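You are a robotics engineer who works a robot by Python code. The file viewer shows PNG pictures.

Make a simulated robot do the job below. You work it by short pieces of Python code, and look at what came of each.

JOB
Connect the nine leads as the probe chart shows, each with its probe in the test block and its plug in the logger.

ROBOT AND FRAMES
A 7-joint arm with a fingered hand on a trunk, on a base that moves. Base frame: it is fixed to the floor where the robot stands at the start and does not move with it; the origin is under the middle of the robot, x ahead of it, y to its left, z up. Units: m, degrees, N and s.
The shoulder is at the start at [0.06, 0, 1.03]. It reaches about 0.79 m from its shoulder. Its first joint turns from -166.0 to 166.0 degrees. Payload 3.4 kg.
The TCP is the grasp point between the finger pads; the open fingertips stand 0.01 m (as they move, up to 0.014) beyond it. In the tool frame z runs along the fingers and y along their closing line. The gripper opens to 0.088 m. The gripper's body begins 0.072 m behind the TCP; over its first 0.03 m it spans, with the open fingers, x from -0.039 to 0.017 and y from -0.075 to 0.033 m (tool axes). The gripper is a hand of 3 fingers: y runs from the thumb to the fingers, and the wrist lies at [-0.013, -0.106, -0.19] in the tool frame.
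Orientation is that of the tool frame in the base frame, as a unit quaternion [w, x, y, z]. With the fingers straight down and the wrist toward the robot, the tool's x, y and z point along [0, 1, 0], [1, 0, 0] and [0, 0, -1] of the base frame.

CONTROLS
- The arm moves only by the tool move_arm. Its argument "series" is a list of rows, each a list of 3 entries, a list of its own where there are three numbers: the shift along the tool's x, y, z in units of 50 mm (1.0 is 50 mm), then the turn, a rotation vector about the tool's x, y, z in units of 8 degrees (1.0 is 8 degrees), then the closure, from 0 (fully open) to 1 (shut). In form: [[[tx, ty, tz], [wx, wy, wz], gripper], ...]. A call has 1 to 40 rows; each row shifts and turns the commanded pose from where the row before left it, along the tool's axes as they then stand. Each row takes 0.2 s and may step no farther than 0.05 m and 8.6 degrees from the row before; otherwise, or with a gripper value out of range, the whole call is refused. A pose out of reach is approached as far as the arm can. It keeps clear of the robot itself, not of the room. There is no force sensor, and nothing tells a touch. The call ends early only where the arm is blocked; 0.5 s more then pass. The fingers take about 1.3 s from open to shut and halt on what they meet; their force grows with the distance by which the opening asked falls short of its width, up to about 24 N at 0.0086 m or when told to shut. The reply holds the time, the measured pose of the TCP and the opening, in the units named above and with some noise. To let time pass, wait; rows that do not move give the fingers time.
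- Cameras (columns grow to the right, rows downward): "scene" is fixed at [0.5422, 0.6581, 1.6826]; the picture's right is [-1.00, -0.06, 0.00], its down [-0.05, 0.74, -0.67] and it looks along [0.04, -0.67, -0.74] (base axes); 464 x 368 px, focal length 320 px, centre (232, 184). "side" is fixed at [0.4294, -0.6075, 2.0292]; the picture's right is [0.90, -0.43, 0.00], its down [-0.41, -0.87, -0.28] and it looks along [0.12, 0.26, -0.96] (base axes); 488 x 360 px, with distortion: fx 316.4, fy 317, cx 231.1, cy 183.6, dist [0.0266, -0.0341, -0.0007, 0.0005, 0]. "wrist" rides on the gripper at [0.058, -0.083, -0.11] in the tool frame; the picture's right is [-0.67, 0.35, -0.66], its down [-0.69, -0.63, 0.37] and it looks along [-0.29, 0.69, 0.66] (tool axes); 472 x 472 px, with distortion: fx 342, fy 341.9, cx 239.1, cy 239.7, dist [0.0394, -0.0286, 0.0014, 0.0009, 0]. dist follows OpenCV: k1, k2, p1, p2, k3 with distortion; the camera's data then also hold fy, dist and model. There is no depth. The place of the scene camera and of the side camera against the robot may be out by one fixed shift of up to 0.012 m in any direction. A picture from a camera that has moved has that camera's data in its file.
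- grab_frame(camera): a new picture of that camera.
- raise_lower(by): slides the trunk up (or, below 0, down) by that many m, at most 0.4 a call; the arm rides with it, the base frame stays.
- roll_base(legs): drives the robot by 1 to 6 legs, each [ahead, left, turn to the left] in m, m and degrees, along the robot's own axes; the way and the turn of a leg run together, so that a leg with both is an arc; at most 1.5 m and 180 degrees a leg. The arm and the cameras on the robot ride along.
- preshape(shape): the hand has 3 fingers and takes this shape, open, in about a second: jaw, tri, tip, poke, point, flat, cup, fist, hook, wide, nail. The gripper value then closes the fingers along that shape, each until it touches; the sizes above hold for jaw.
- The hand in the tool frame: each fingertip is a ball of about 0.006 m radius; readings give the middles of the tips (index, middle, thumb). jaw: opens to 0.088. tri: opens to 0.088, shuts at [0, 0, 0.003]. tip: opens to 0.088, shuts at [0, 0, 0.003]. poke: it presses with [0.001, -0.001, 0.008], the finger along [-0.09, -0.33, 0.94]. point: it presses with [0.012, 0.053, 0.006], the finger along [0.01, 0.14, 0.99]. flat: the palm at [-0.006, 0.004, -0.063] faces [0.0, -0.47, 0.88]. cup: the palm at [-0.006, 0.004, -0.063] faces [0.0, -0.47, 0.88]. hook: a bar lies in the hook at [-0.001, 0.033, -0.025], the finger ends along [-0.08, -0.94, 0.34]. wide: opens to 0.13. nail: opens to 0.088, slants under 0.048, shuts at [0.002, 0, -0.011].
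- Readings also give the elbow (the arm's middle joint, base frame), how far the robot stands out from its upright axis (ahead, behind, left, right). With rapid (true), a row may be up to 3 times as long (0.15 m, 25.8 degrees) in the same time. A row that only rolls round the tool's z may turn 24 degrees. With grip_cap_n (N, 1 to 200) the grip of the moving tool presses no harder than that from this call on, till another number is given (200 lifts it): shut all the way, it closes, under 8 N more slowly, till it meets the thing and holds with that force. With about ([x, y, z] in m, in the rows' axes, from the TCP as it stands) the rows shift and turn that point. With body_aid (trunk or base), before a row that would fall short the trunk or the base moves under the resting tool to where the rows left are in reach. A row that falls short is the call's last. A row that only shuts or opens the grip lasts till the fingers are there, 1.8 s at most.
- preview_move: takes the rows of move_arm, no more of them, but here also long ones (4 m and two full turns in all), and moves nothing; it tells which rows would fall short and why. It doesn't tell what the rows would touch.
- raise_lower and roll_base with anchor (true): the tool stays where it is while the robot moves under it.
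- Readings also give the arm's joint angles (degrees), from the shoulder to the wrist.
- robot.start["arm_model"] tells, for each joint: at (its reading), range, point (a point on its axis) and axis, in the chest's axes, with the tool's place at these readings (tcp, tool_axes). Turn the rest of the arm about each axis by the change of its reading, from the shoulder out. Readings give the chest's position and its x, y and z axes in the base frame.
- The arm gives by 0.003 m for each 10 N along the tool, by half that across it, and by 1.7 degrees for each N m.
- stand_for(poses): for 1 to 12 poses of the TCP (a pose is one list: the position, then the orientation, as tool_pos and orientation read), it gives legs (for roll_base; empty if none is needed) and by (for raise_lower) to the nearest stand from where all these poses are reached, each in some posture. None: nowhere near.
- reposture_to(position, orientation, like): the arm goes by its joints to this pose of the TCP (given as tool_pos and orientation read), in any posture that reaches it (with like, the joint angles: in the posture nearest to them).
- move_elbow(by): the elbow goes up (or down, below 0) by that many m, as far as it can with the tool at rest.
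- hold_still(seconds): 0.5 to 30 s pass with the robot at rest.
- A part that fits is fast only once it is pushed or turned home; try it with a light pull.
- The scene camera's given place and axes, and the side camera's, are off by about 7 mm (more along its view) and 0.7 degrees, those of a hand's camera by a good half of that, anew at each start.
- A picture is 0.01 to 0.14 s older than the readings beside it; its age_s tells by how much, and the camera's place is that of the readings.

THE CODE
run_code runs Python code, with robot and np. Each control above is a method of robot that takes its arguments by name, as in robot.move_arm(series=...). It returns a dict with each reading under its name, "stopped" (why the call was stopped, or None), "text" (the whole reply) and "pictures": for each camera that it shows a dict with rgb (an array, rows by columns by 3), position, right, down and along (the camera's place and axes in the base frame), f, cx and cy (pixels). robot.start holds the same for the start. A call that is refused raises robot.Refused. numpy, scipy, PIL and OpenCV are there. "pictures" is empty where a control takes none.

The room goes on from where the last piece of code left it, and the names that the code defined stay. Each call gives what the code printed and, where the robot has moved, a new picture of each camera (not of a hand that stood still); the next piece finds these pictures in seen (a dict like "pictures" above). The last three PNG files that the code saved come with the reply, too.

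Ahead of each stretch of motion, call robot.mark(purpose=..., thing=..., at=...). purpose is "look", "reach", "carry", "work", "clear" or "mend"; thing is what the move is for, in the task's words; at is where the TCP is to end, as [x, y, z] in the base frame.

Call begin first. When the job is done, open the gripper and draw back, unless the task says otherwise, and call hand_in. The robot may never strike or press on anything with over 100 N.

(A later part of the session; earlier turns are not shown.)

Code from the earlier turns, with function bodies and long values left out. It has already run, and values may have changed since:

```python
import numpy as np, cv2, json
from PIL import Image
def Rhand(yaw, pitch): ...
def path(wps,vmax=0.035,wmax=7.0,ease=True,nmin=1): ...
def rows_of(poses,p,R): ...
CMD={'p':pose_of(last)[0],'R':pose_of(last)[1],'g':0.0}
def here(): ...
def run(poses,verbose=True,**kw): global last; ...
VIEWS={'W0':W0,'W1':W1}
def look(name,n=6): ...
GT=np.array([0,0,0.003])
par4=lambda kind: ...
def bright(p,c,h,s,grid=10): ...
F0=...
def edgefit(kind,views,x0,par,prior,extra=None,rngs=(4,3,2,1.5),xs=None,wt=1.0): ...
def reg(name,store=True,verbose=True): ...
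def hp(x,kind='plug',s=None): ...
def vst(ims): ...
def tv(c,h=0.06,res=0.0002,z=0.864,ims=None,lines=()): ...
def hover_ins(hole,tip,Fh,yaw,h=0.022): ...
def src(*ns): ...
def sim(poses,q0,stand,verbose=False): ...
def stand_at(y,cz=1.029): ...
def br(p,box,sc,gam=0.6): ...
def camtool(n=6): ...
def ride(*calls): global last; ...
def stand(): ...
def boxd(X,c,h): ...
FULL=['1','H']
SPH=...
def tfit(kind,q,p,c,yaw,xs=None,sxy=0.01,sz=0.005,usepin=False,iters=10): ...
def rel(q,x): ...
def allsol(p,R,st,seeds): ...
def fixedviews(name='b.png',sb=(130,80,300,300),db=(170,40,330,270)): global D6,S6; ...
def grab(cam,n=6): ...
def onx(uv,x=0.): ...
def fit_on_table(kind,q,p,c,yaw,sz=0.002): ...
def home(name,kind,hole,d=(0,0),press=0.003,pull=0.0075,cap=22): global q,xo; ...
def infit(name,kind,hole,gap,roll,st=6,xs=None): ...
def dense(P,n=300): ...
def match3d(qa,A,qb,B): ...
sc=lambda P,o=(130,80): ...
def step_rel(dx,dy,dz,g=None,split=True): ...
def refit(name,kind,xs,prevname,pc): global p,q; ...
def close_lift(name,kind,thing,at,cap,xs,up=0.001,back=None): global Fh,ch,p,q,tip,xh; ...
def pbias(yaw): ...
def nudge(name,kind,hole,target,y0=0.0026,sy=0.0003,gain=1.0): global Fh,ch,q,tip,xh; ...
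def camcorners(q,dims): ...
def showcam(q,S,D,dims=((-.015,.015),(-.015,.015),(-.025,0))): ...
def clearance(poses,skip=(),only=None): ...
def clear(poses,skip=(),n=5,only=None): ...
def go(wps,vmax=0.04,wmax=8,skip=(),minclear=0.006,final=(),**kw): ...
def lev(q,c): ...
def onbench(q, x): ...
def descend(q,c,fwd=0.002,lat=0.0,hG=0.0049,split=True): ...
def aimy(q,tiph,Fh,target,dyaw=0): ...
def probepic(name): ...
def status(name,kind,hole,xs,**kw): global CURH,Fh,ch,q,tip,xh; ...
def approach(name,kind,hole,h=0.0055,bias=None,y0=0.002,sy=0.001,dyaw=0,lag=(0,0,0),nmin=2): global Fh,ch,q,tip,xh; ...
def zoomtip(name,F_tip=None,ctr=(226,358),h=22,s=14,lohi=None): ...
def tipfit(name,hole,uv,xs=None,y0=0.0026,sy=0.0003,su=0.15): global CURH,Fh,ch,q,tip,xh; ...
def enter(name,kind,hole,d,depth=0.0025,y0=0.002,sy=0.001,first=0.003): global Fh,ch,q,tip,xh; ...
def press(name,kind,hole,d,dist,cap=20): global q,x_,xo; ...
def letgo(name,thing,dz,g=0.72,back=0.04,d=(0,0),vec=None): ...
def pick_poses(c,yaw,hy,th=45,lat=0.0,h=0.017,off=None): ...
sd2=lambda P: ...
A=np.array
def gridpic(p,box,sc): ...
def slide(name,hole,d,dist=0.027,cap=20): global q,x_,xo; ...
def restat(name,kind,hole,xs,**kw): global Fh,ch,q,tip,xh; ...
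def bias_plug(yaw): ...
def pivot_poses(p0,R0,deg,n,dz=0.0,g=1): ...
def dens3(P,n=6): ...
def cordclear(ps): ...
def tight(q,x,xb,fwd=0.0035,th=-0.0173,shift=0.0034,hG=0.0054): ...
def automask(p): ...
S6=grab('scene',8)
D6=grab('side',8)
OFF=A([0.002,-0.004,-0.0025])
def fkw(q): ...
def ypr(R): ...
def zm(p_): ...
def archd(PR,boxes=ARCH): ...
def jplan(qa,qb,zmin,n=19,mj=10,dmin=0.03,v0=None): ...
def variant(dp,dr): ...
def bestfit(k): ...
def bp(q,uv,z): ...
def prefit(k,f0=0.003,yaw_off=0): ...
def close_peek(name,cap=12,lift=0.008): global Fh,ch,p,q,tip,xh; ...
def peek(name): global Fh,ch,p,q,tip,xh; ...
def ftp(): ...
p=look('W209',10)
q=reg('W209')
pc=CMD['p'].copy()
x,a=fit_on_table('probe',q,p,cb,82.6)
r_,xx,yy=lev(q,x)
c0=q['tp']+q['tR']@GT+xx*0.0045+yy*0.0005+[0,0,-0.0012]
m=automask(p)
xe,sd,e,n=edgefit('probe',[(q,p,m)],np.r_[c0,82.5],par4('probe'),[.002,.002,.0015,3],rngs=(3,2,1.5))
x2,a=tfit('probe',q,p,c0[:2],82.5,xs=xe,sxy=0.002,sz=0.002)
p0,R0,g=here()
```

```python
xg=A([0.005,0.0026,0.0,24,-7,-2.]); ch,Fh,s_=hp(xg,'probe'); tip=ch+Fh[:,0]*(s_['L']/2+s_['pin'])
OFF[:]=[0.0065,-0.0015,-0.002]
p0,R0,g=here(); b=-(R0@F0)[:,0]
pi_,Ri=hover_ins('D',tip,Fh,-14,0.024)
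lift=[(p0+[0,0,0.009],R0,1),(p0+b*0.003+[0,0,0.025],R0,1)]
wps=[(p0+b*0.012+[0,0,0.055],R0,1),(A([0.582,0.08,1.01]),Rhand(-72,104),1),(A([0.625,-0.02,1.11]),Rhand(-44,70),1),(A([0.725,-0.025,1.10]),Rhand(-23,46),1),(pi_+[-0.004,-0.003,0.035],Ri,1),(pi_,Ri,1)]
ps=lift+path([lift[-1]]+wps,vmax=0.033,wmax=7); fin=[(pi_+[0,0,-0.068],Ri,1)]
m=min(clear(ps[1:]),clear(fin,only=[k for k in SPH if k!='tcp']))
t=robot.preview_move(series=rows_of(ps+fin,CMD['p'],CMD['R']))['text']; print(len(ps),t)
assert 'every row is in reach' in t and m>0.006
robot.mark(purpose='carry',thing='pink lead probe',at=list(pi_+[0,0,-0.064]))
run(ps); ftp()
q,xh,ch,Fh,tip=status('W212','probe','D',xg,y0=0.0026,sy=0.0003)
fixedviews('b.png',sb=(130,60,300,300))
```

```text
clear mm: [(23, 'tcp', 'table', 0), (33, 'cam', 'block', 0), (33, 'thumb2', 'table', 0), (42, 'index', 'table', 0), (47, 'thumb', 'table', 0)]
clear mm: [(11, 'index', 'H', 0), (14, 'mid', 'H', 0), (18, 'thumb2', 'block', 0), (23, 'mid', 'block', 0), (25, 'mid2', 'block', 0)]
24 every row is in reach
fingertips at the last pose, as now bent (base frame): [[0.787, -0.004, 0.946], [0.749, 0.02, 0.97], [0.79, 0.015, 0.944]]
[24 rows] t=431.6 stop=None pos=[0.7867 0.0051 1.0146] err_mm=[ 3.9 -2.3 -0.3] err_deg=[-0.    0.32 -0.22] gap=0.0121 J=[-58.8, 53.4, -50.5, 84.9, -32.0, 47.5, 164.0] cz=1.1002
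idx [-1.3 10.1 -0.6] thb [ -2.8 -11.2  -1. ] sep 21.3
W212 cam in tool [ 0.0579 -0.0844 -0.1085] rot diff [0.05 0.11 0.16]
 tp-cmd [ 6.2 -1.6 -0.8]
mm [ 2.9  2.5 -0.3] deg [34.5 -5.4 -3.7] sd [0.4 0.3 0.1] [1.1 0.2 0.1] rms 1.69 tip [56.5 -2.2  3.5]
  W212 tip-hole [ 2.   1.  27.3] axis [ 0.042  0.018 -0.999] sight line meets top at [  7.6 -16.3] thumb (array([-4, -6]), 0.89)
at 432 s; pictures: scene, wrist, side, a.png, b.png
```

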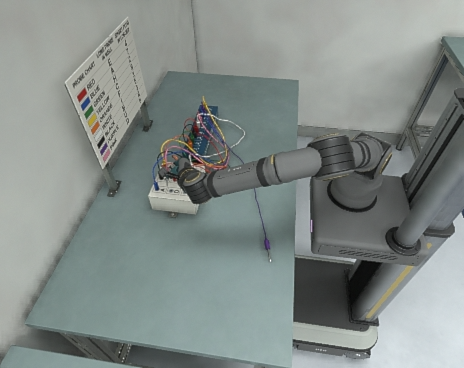

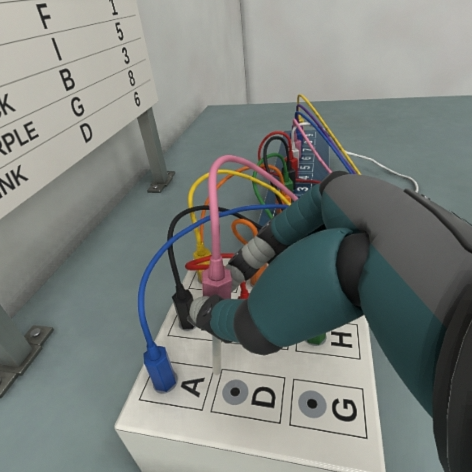

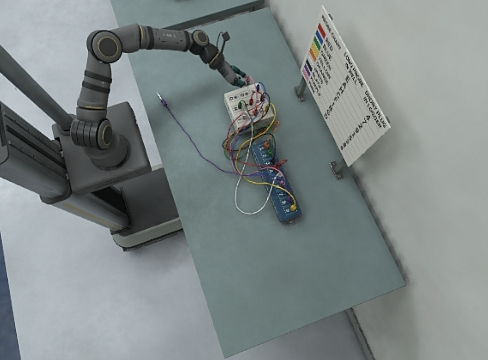

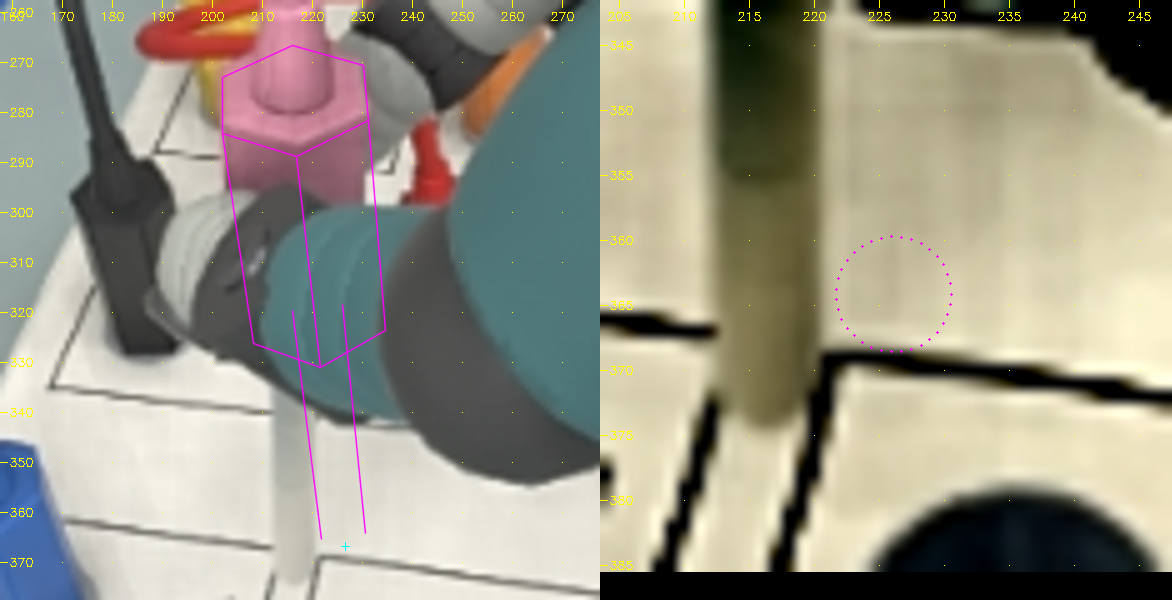

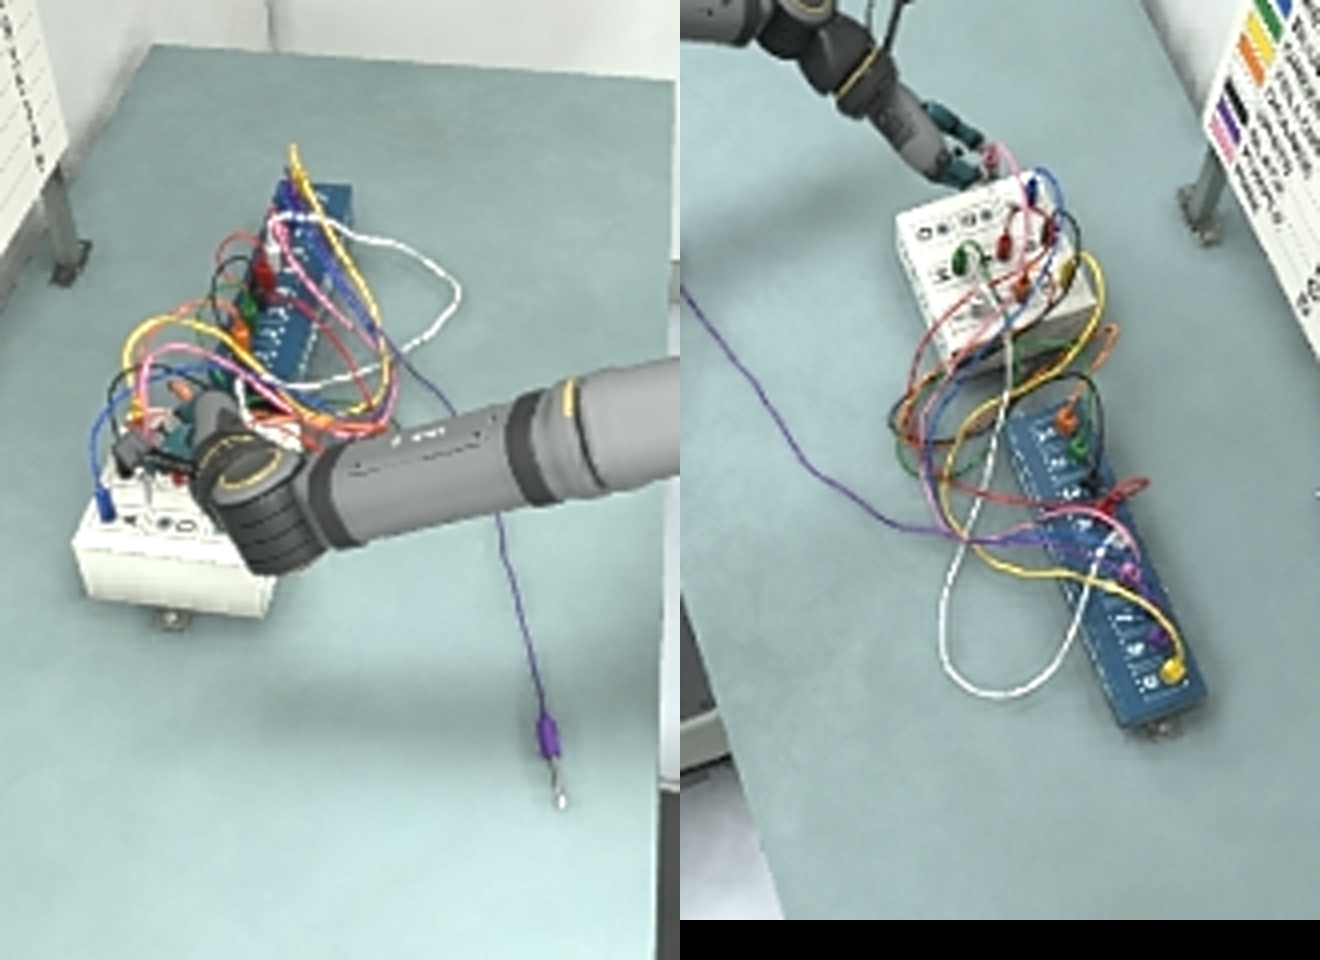

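```python
xs_=xh.copy(); xs_[4]=-2; xs_[5]=-9
tipfit('W212','D',A([216.6,370.6]),xs=xs_); tipfit('W212','D',A([216.6,370.6])); q=reg('W212')
```

```text
mm [ 3.   2.4 -1.5] deg [ 31.   -4.7 -10.4] rms 1.64 tip-hole [ 6.7  5.8 27.9] axis [ 0.106  0.11  -0.988] sight [ 13.2 -11.2]
mm [ 3.1  2.4 -1.6] deg [ 31.1  -4.7 -10.4] rms 1.63 tip-hole [ 6.8  5.8 27.9] axis [ 0.106  0.11  -0.988] sight [ 13.2 -11.2]
W212 reg 17 feats {} d [ 1.1 -0.2  0.6] [0.01 0.05 0.02] sd [0.1 0.1 0.2] tp-cmd [ 6.2 -1.6 -0.8]
at 432 s; pictures: a.png
```

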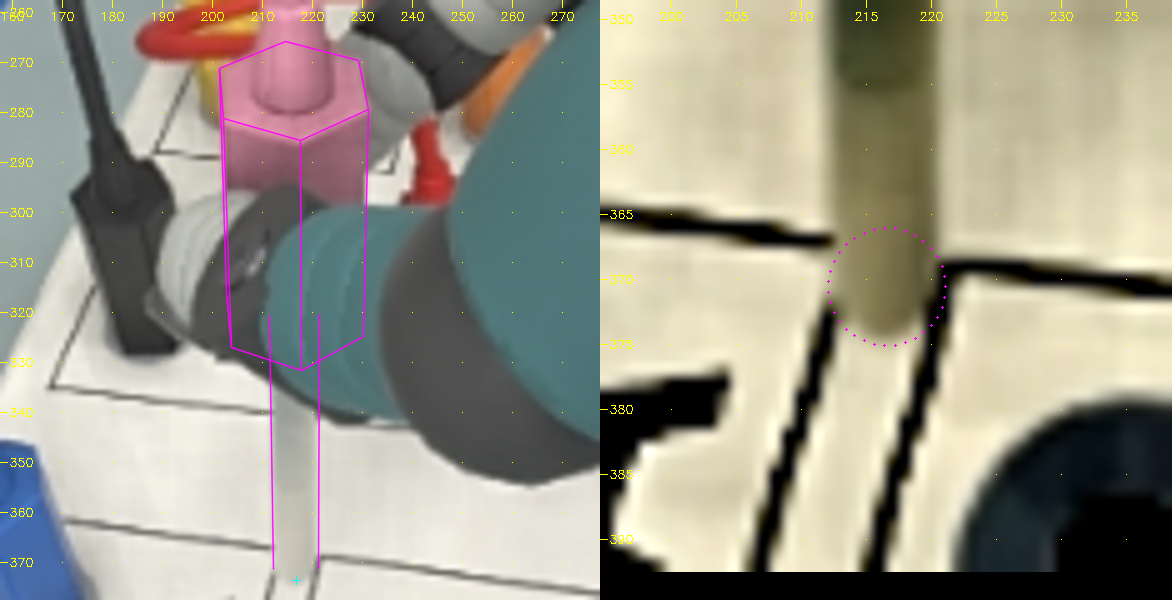

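```python
approach('W213','probe','D',h=0.006,bias=pbias(-14),y0=0.0026,sy=0.0003); print(pbias(-14),ypr(CMD['R'])); ftp()
```

```text
[2 rows] t=432.7 stop=None pos=[0.7861 0.0063 0.9927] err_mm=[ 4.3 -2.8 -0.9] err_deg=[ 0.07  0.37 -0.34] gap=0.0091 J=[-56.8, 58.4, -48.2, 80.2, -32.4, 52.8, 159.0] cz=1.1
W213 cam in tool [ 0.0592 -0.0839 -0.1092] rot diff [-0.01  0.08 -0.02]
 tp-cmd [ 6.4 -2.3 -0.3]
mm [ 3.2  2.7 -1.3] deg [28.3 -3.5 -6.6] sd [0.4 0.3 0.1] [0.8 0.2 0.3] rms 1.54 tip [56.7 -4.1  0.4]
  W213 tip-hole [-1.7 -3.4  6.5] axis [-0.02  -0.064 -0.998] sight line meets top at [-0.9 -8.5] thumb (array([-1, -6]), 0.87)
[-0.0004  0.001   0.    ] (-14, 43, 11)
idx [-0.2  9.5  0.8] thb [ -3.4 -10.9  -1.1] sep 20.4
at 433 s; pictures: scene, wrist, side, a.png
```

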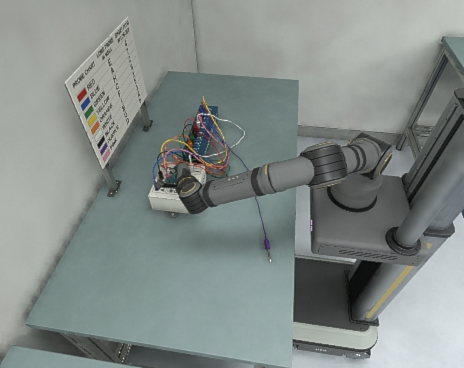

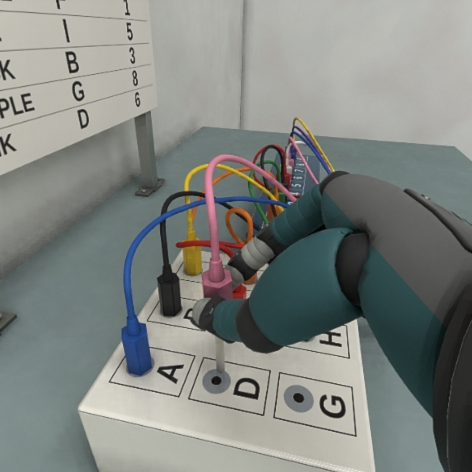

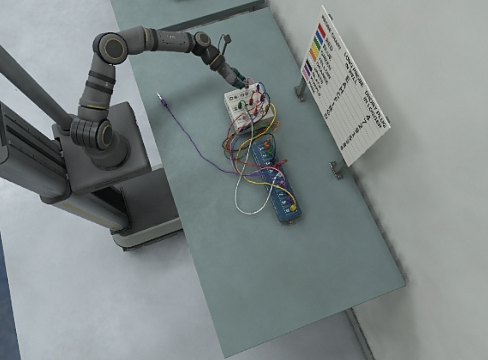

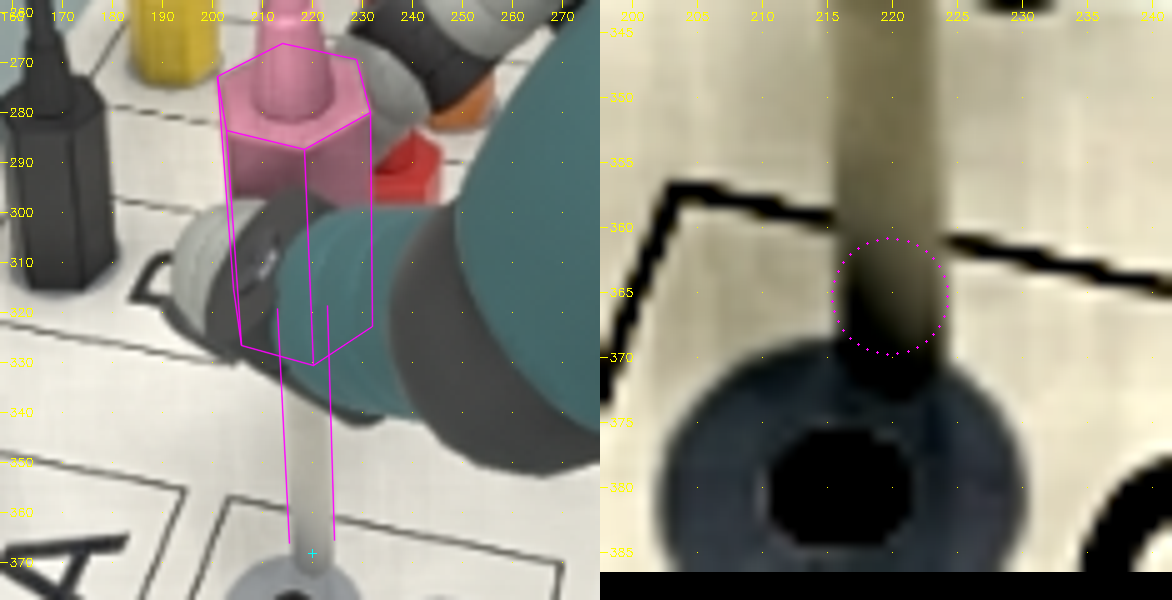

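```python
tipfit('W213','D',A([220.3,369.4])); tipfit('W213','D',A([220.3,369.4]))
Image.fromarray(bright(VIEWS['W213'],(219,368),22,18)).save('b.png')
```

```text
mm [ 3.7  2.5 -1.2] deg [28.9 -5.2 -8.4] rms 1.55 tip-hole [-2.3 -1.2  5.9] axis [-0.03  -0.024 -0.999] sight [-1.6 -5.7]
mm [ 3.7  2.5 -1.2] deg [28.9 -5.2 -8.4] rms 1.55 tip-hole [-2.3 -1.2  5.9] axis [-0.03  -0.024 -0.999] sight [-1.6 -5.7]
at 433 s; pictures: a.png, b.png
```

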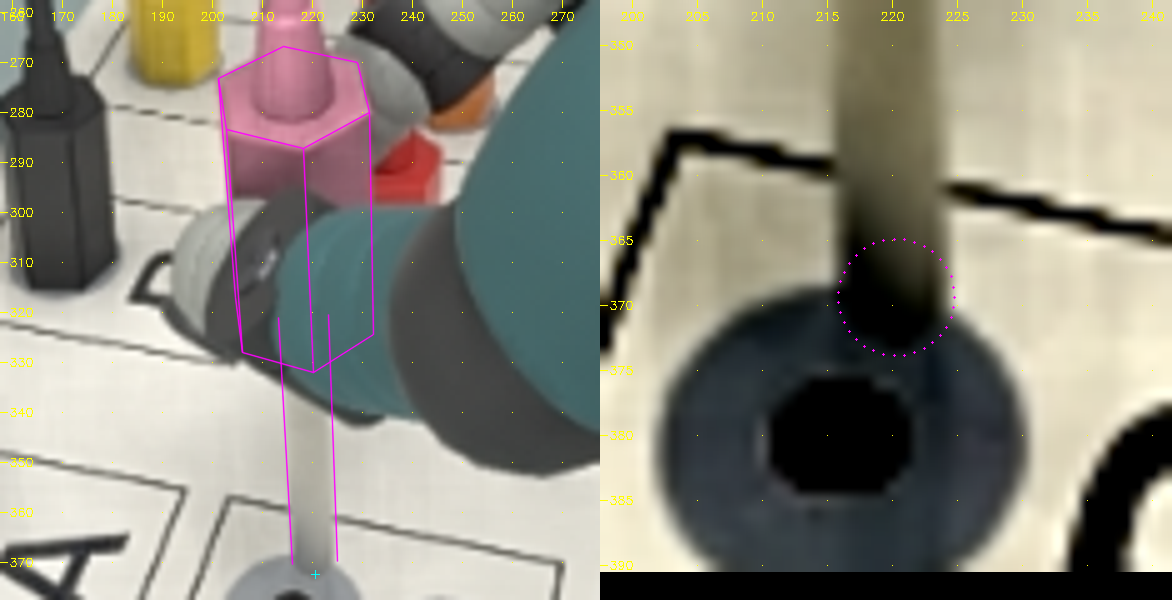

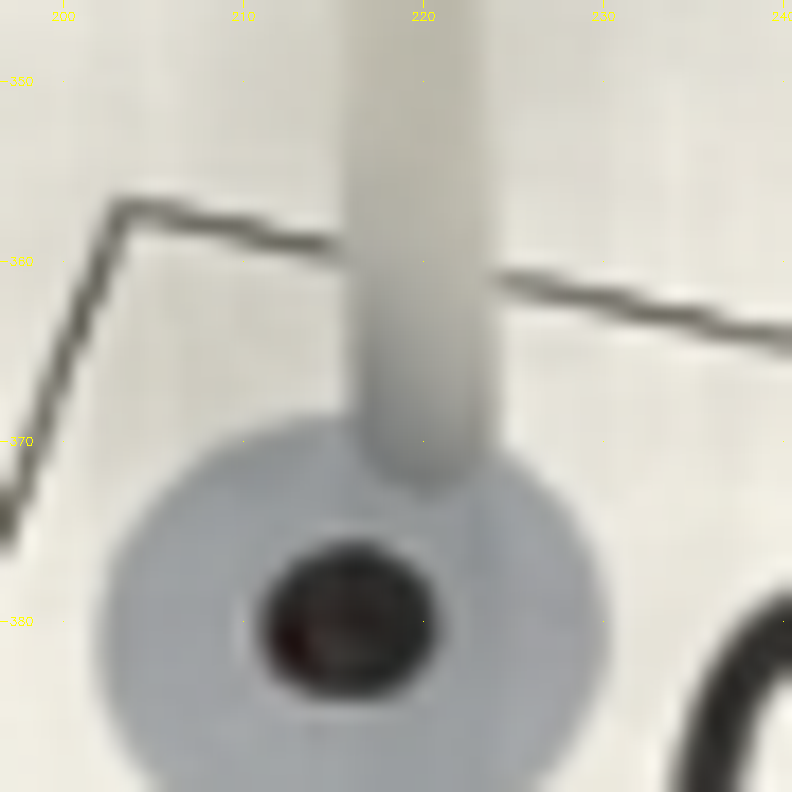

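```python
robot.mark(purpose='work',thing='pink lead probe',at=list(CMD['p']+[0,0,-0.046]))
enter('W214','probe','D',(0.0015,0.0017),depth=0.004,y0=0.0026,sy=0.0003); ftp()
```

```text
[3 rows] t=433.9 stop=None pos=[0.7874 0.009  0.9821] err_mm=[ 4.1 -1.8 -1.6] err_deg=[ 0.07  0.37 -0.34] gap=0.0099 J=[-56.4, 60.0, -47.7, 79.4, -32.0, 52.5, 159.9] cz=1.1
W214 cam in tool [ 0.0585 -0.0828 -0.1099] rot diff [0.01 0.05 0.06]
 tp-cmd [ 6.2 -1.9 -1.6]
mm [ 3.5  2.6 -0.7] deg [24.9 -2.4 -7.1] sd [0.4 0.3 0.1] [0.7 0.1 0.2] rms 1.53 tip [57.  -4.3  0.1]
  W214 tip-hole [-0.  -1.1 -5. ] axis [-0.002 -0.064 -0.998] sight line meets top at [-0.7  2.8] thumb (array([ 0, -3]), 0.88)
idx [-0.2  9.5  0.8] thb [ -1.1 -11.3  -0.6] sep 20.8
at 434 s; pictures: scene, wrist, side, a.png
```

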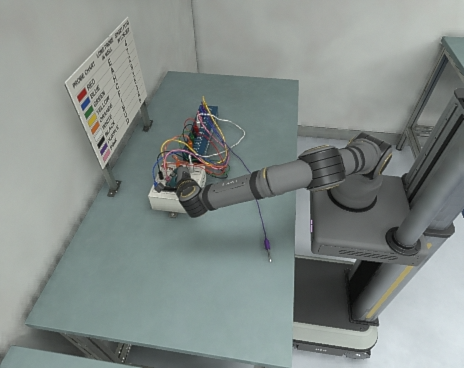

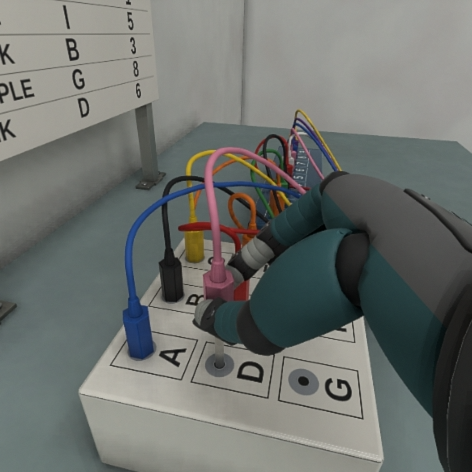

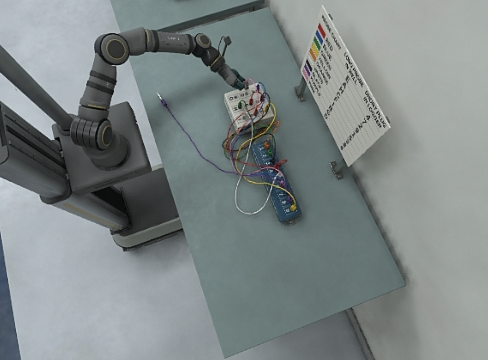

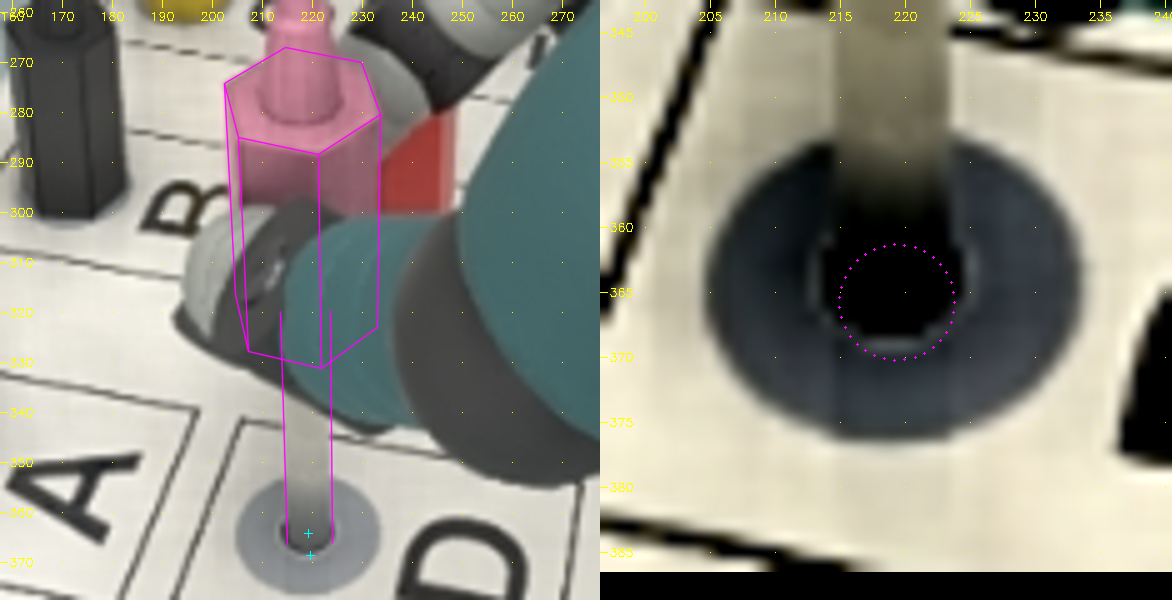

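```python
e_=slide('W215','D',(0.0007,-0.0009)); print(e_*1000); ftp()
```

```text
[4 rows] t=435.3 stop=None pos=[0.7873 0.0082 0.957 ] err_mm=[ 3.3 -1.7  0.3] err_deg=[ 0.16  0.34 -0.55] gap=0.0085 J=[-55.7, 63.6, -47.0, 78.5, -31.3, 51.4, 162.3] cz=1.1001
W215 cam in tool [ 0.0579 -0.0818 -0.1091] rot diff [ 0.1  -0.07  0.08]
 tp-cmd [ 5.6 -2.3  0.3]
  try 12.1 1.58  try 12.3 1.66
 in hole: lateral [0.1 0. ] gap mm 12.1 +- 0.3 roll,tilt [-221.3   -1.4    0.2] rms 1.58 centre in F0 [ 1.4  3.4 -0.7]
 thumb (array([ 1, -8]), 0.86)
 free tilt: lat [ 0.1 -0. ] gap 12.5 ang [-222.1   -1.7    0. ] sd [0.8 0.5 0.2] rms 1.59 centre off axis [0.1 1.2] in F0 [ 0.9  3.  -0.6]
[0.1136 1.1621]
idx [-0.2  9.5  0.8] thb [-2.5 -9.3 -0.4] sep 18.8
at 435 s; pictures: scene, wrist, side, a.png
```

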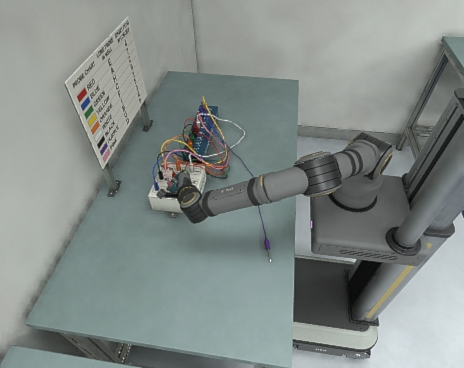

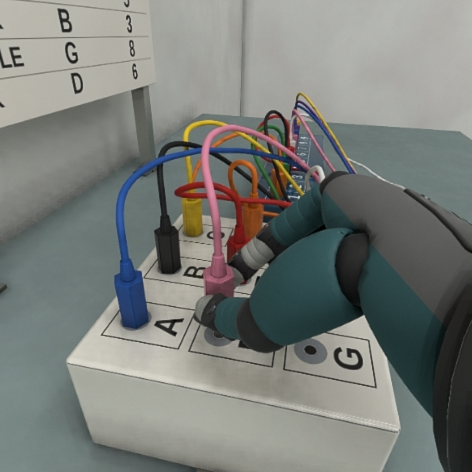

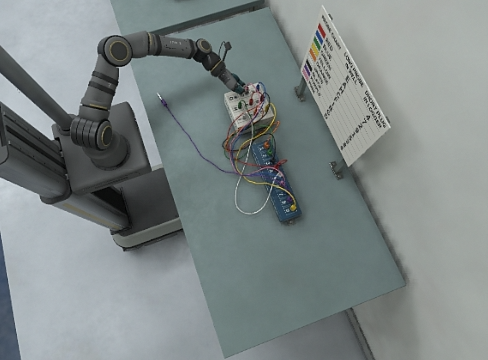

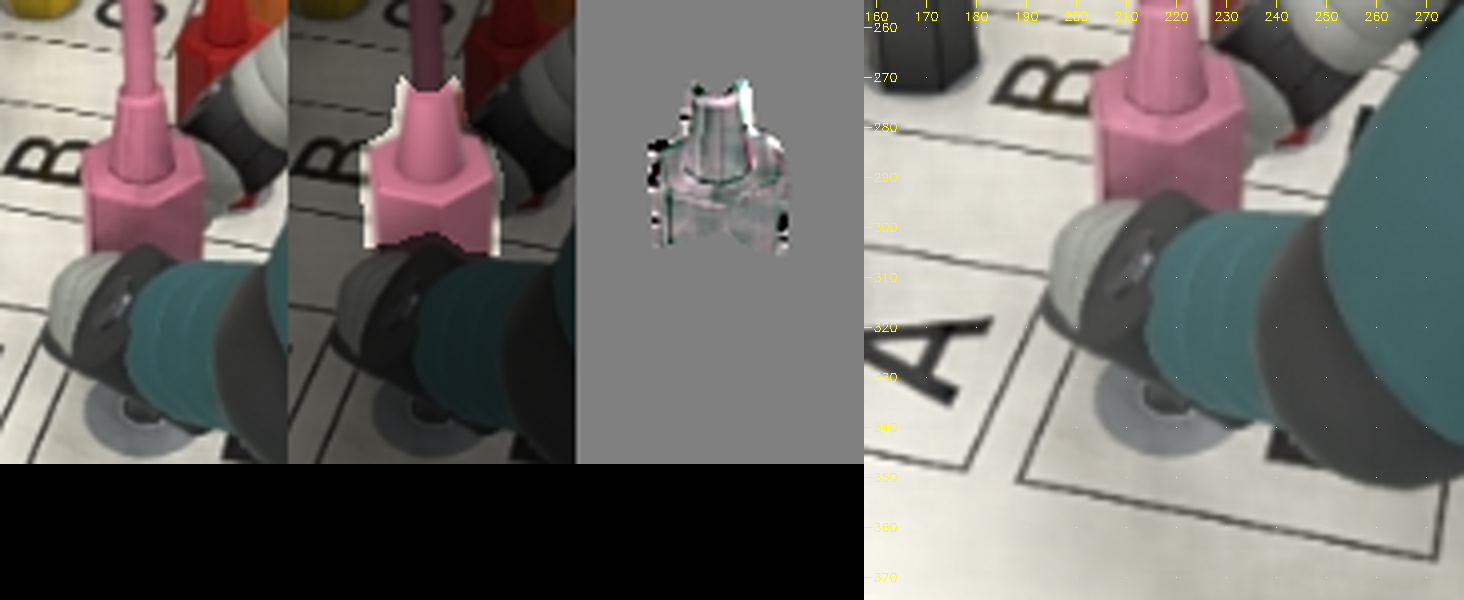

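```python
press('W216','probe','D',(0.0008,-0.0012),0.0168,cap=24); ftp()
```

```text
[3 rows] t=436.3 stop=None pos=[0.7877 0.0069 0.9451] err_mm=[ 2.9 -1.8  5.2] err_deg=[ 0.08  0.1  -0.42] gap=0.0085 J=[-55.3, 65.5, -46.7, 77.9, -31.0, 50.6, 163.5] cz=1.1013
W216 cam in tool [ 0.0584 -0.083  -0.1095] rot diff [ 0.14 -0.08  0.01]
 tp-cmd [ 5.4 -1.5  4.7]
  try 0.6 1.45  try 0.7 1.52
 in hole: lateral [0.1 0.1] gap mm 0.6 +- 0.2 roll,tilt [-219.6   -0.5    1.1] rms 1.45 centre in F0 [ 0.5  3.7 -0.4]
 thumb (array([ 2, -9]), 0.87)
 free tilt: lat [-0.2  0. ] gap 0.7 ang [-219.9   -0.5    1. ] sd [0.7 0.5 0.3] rms 1.46 centre off axis [0.4 0.3] in F0 [ 0.3  3.6 -0.4]
idx [-0.8  9.8 -0.9] thb [-2.1 -9.1 -0.1] sep 18.9
at 436 s; pictures: scene, wrist, side, a.png
```

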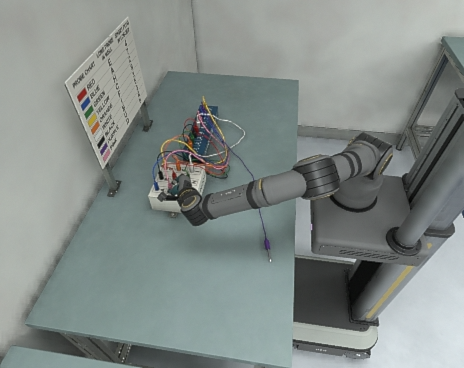

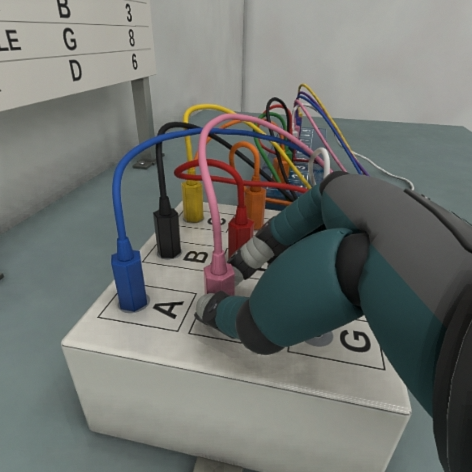

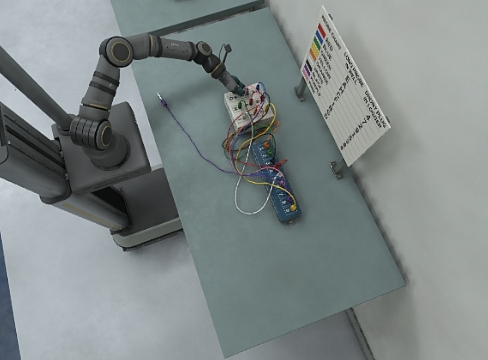

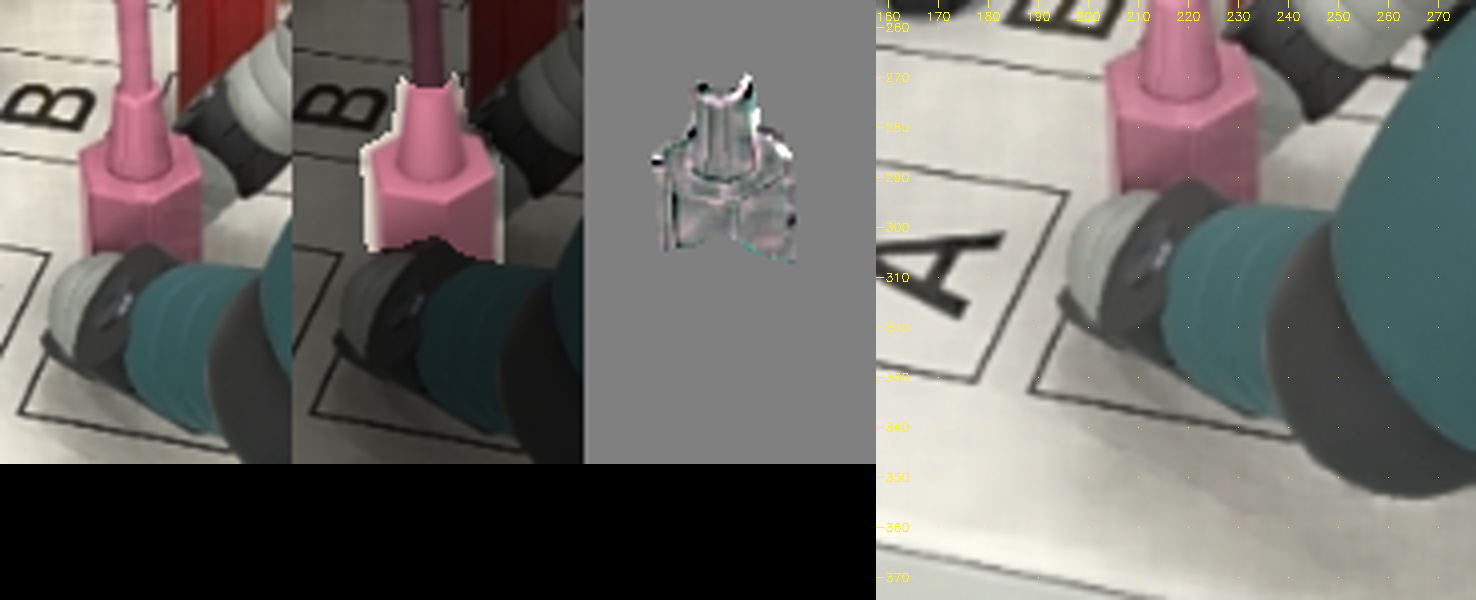

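```python
press('W217','probe','D',(-0.0002,-0.0002),0.002,cap=24); ftp()
infit('W217','probe','A',0.0,-216)
```

```text
[1 rows] t=436.9 stop=None pos=[0.7882 0.0065 0.9436] err_mm=[ 3.6 -2.   5.7] err_deg=[ 0.03  0.01 -0.3 ] gap=0.0085 J=[-55.4, 65.7, -46.7, 77.9, -31.0, 50.6, 163.8] cz=1.1012
W217 cam in tool [ 0.0587 -0.0829 -0.1102] rot diff [0.   0.02 0.07]
 tp-cmd [ 5.3 -1.1  6. ]
  try 0.5 1.54  try 0.7 1.59
 in hole: lateral [0.2 0.1] gap mm 0.5 +- 0.2 roll,tilt [-219.4   -0.1    0.9] rms 1.54 centre in F0 [-0.1  4.1 -0.8]
 thumb (array([  2, -11]), 0.86)
 free tilt: lat [-0.1  0.1] gap 0.7 ang [-219.3   -0.2    0.8] sd [0.7 0.5 0.3] rms 1.54 centre off axis [0.4 0.2] in F0 [-0.3  4.  -0.8]
idx [-0.8  9.8 -0.9] thb [-2.1 -9.1 -0.1] sep 18.9
 free tilt: lat [-0.6  1.2] gap 0.6 ang [-215.6    0.5    0.4] sd [0.5 0.4 0.2] rms 1.38 centre off axis [-0.4  0.9] in F0 [ -0.1  -3.4 -45.4]
at 437 s; pictures: scene, wrist, side, a.png
```

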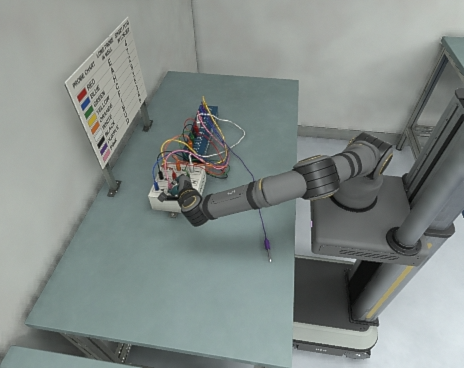

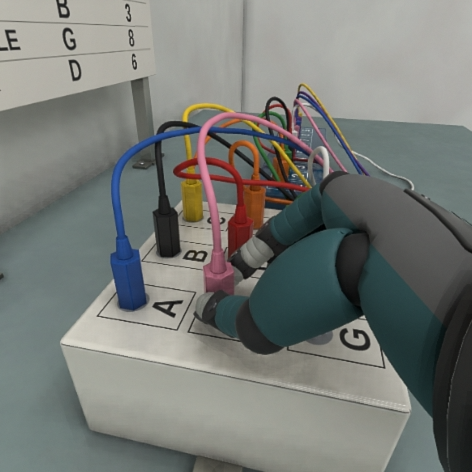

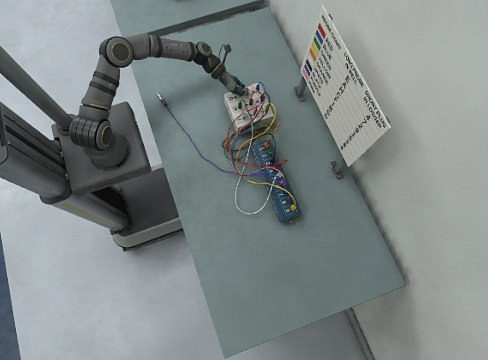

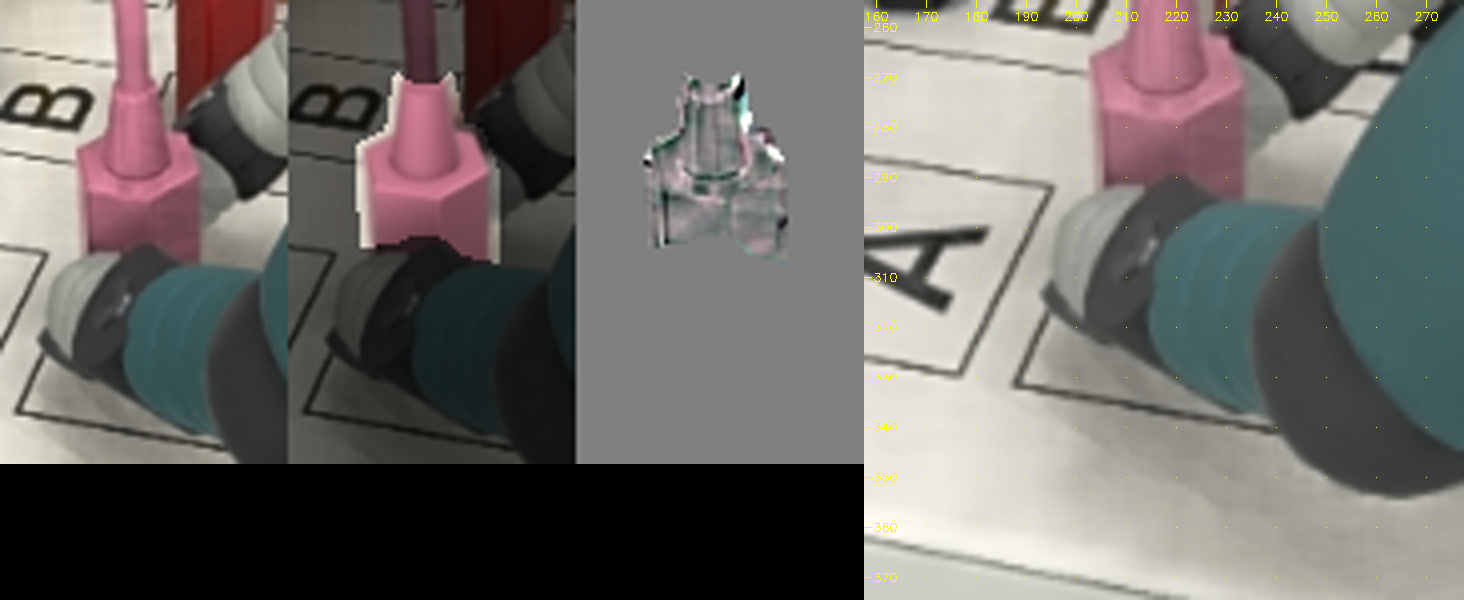

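```python
q=letgo('W218','pink lead probe',0.007,g=0.74,vec=(-0.042,0.014,0.05))
x_,c_,F_=infit('W218','probe','D',0.0,-219); FULL.append('D'); infit('W218','probe','A',0.0,-216)
fixedviews('b.png',sb=(130,60,300,300))
Image.fromarray(tv((0.49,0.14),0.07,0.0003,0.866,ims=(S6,D6))).save('a.png')
```

```text
[6 rows] t=439.5 stop=None pos=[0.7464 0.0191 0.994 ] err_mm=[ 3.8 -3.4 -0.9] err_deg=[ 0.08  0.47 -0.35] gap=0.021 J=[-65.7, 54.2, -51.2, 91.1, -33.3, 51.6, 163.0] cz=1.1004
W218 cam in tool [ 0.0574 -0.0833 -0.1099] rot diff [-0.01 -0.02  0.12]
W218 reg 10 feats {} d [2.5 0.2 0.2] [-0.01  0.03  0.06] sd [0.1 0.2 0.3] tp-cmd [ 6.1 -2.9 -1.2]
 free tilt: lat [0.  0.3] gap -1.7 ang [-219.2    2.7    1.6] sd [0.7 0.4 0.3] rms 1.59 centre off axis [ 0.9 -1.2] in F0 [ 52.7  -2.8 -43.1]
 free tilt: lat [-0.6  0.7] gap -0.8 ang [-216.3    1.9    1.7] sd [0.7 0.5 0.4] rms 1.44 centre off axis [ 0.4 -0.4] in F0 [ 51.6 -10.1 -88. ]
at 440 s; pictures: scene, wrist, side, b.png, a.png
```

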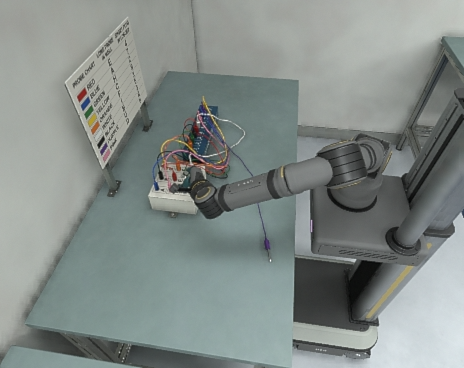

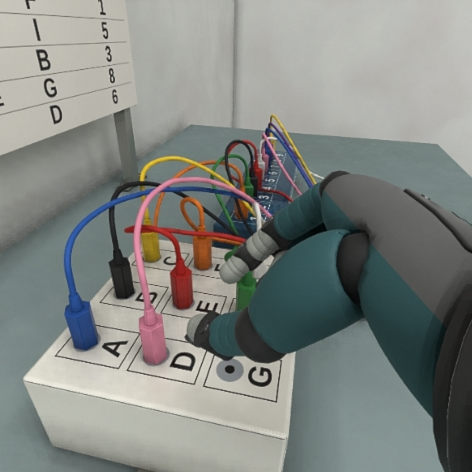

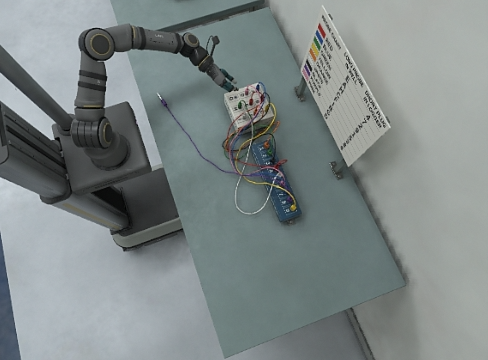

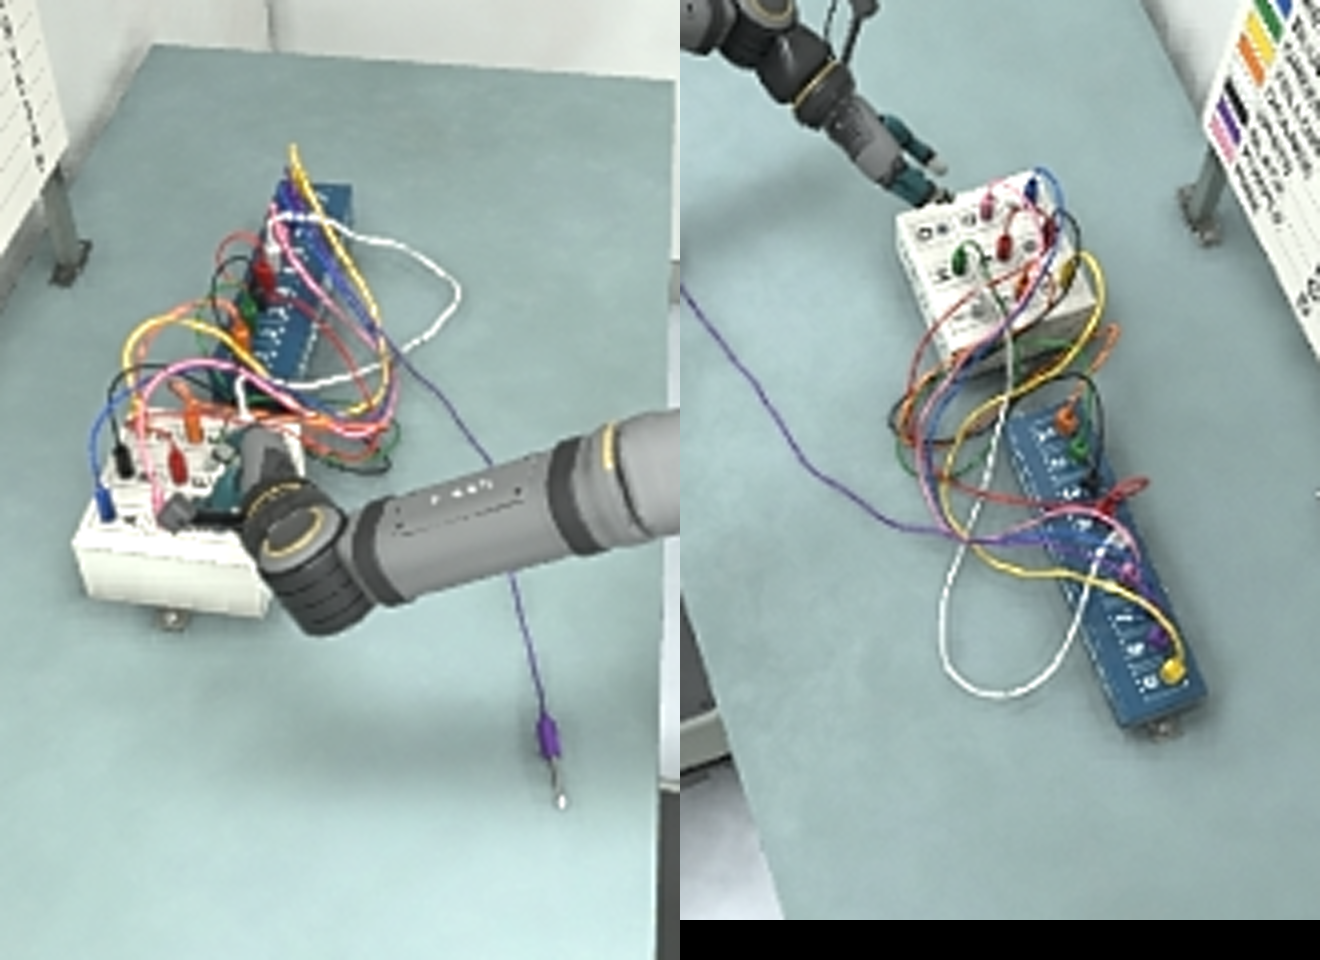

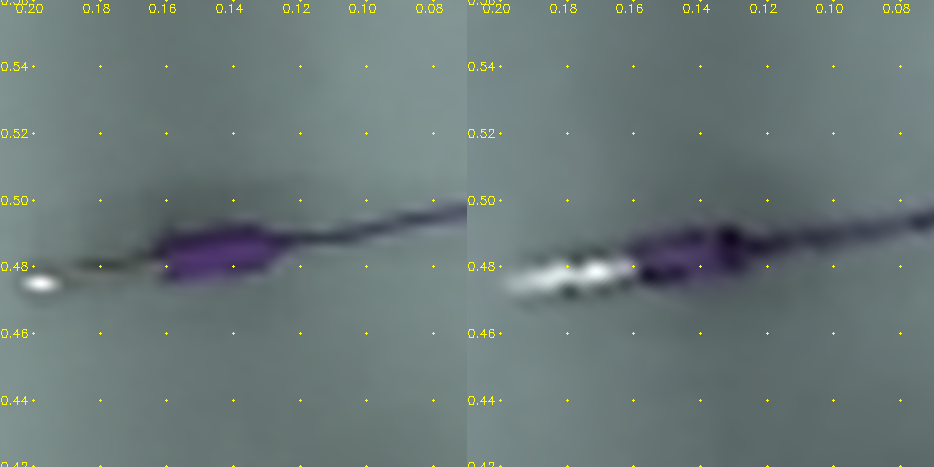

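```python
OFF[:]=[0.006,-0.001,0.0005]
cb=A([0.4795,0.1487]); ph,pg,Rg=pick_poses(cb,98.4,98.4,h=0.016,lat=0.001)
wps=[(A([0.63,0.07,1.015]),Rhand(-32,66),0.76),(A([0.51,0.125,0.965]),Rhand(-62,108),0.77),(ph+[0.002,-0.002,0.024],Rg,0.77),(ph,Rg,0.77)]
fin=[(pg,Rg,0.77)]
robot.mark(purpose='reach',thing='purple lead probe',at=list(pg))
go(wps,vmax=0.045,final=fin)
p=look('W219',10); q=reg('W219'); pc=CMD['p'].copy()
x,a=fit_on_table('probe',q,p,cb,98.4); print(x,lev(q,x)[0]*1000)
Image.fromarray(vst([a,bright(p,(200,310),70,5)])).save('a.png')
```

```text
clear mm: [(15, 'tcp', 'table', 16), (25, 'thumb2', 'table', 16), (34, 'index', 'table', 16), (39, 'thumb', 'table', 16), (44, 'mid2', 'table', 16)]
clear mm: [(9, 'thumb2', 'table', 0), (18, 'index', 'table', 0), (23, 'thumb', 'table', 0), (28, 'mid2', 'table', 0), (30, 'mid', 'table', 0)]
[17 rows] t=443.4 stop=None pos=[0.4784 0.1384 0.883 ] err_mm=[ 2.9 -4.4  0.4] err_deg=[-0.03  0.23 -0.06] gap=0.0191 J=[-34.9, 44.1, -28.0, 109.8, 46.5, 89.8, 129.0] cz=1.1004
W219 cam in tool [ 0.0605 -0.0844 -0.1116] rot diff [-0.    0.07 -0.1 ]
W219 no features; tp-cmd [ 4.6 -7.  -0. ]
edge [ 0.48    0.1473  0.8638 98.7023] 0.22 85  photo [ 0.4826  0.1444  0.8652 99.3879] sd [0.0004 0.0004 0.0002 0.1801] rms 1.27
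[ 0.4826  0.1444  0.8652 99.3879] [  6.0247  -3.7327 -15.245 ]
at 443 s; pictures: scene, wrist, side, a.png
```

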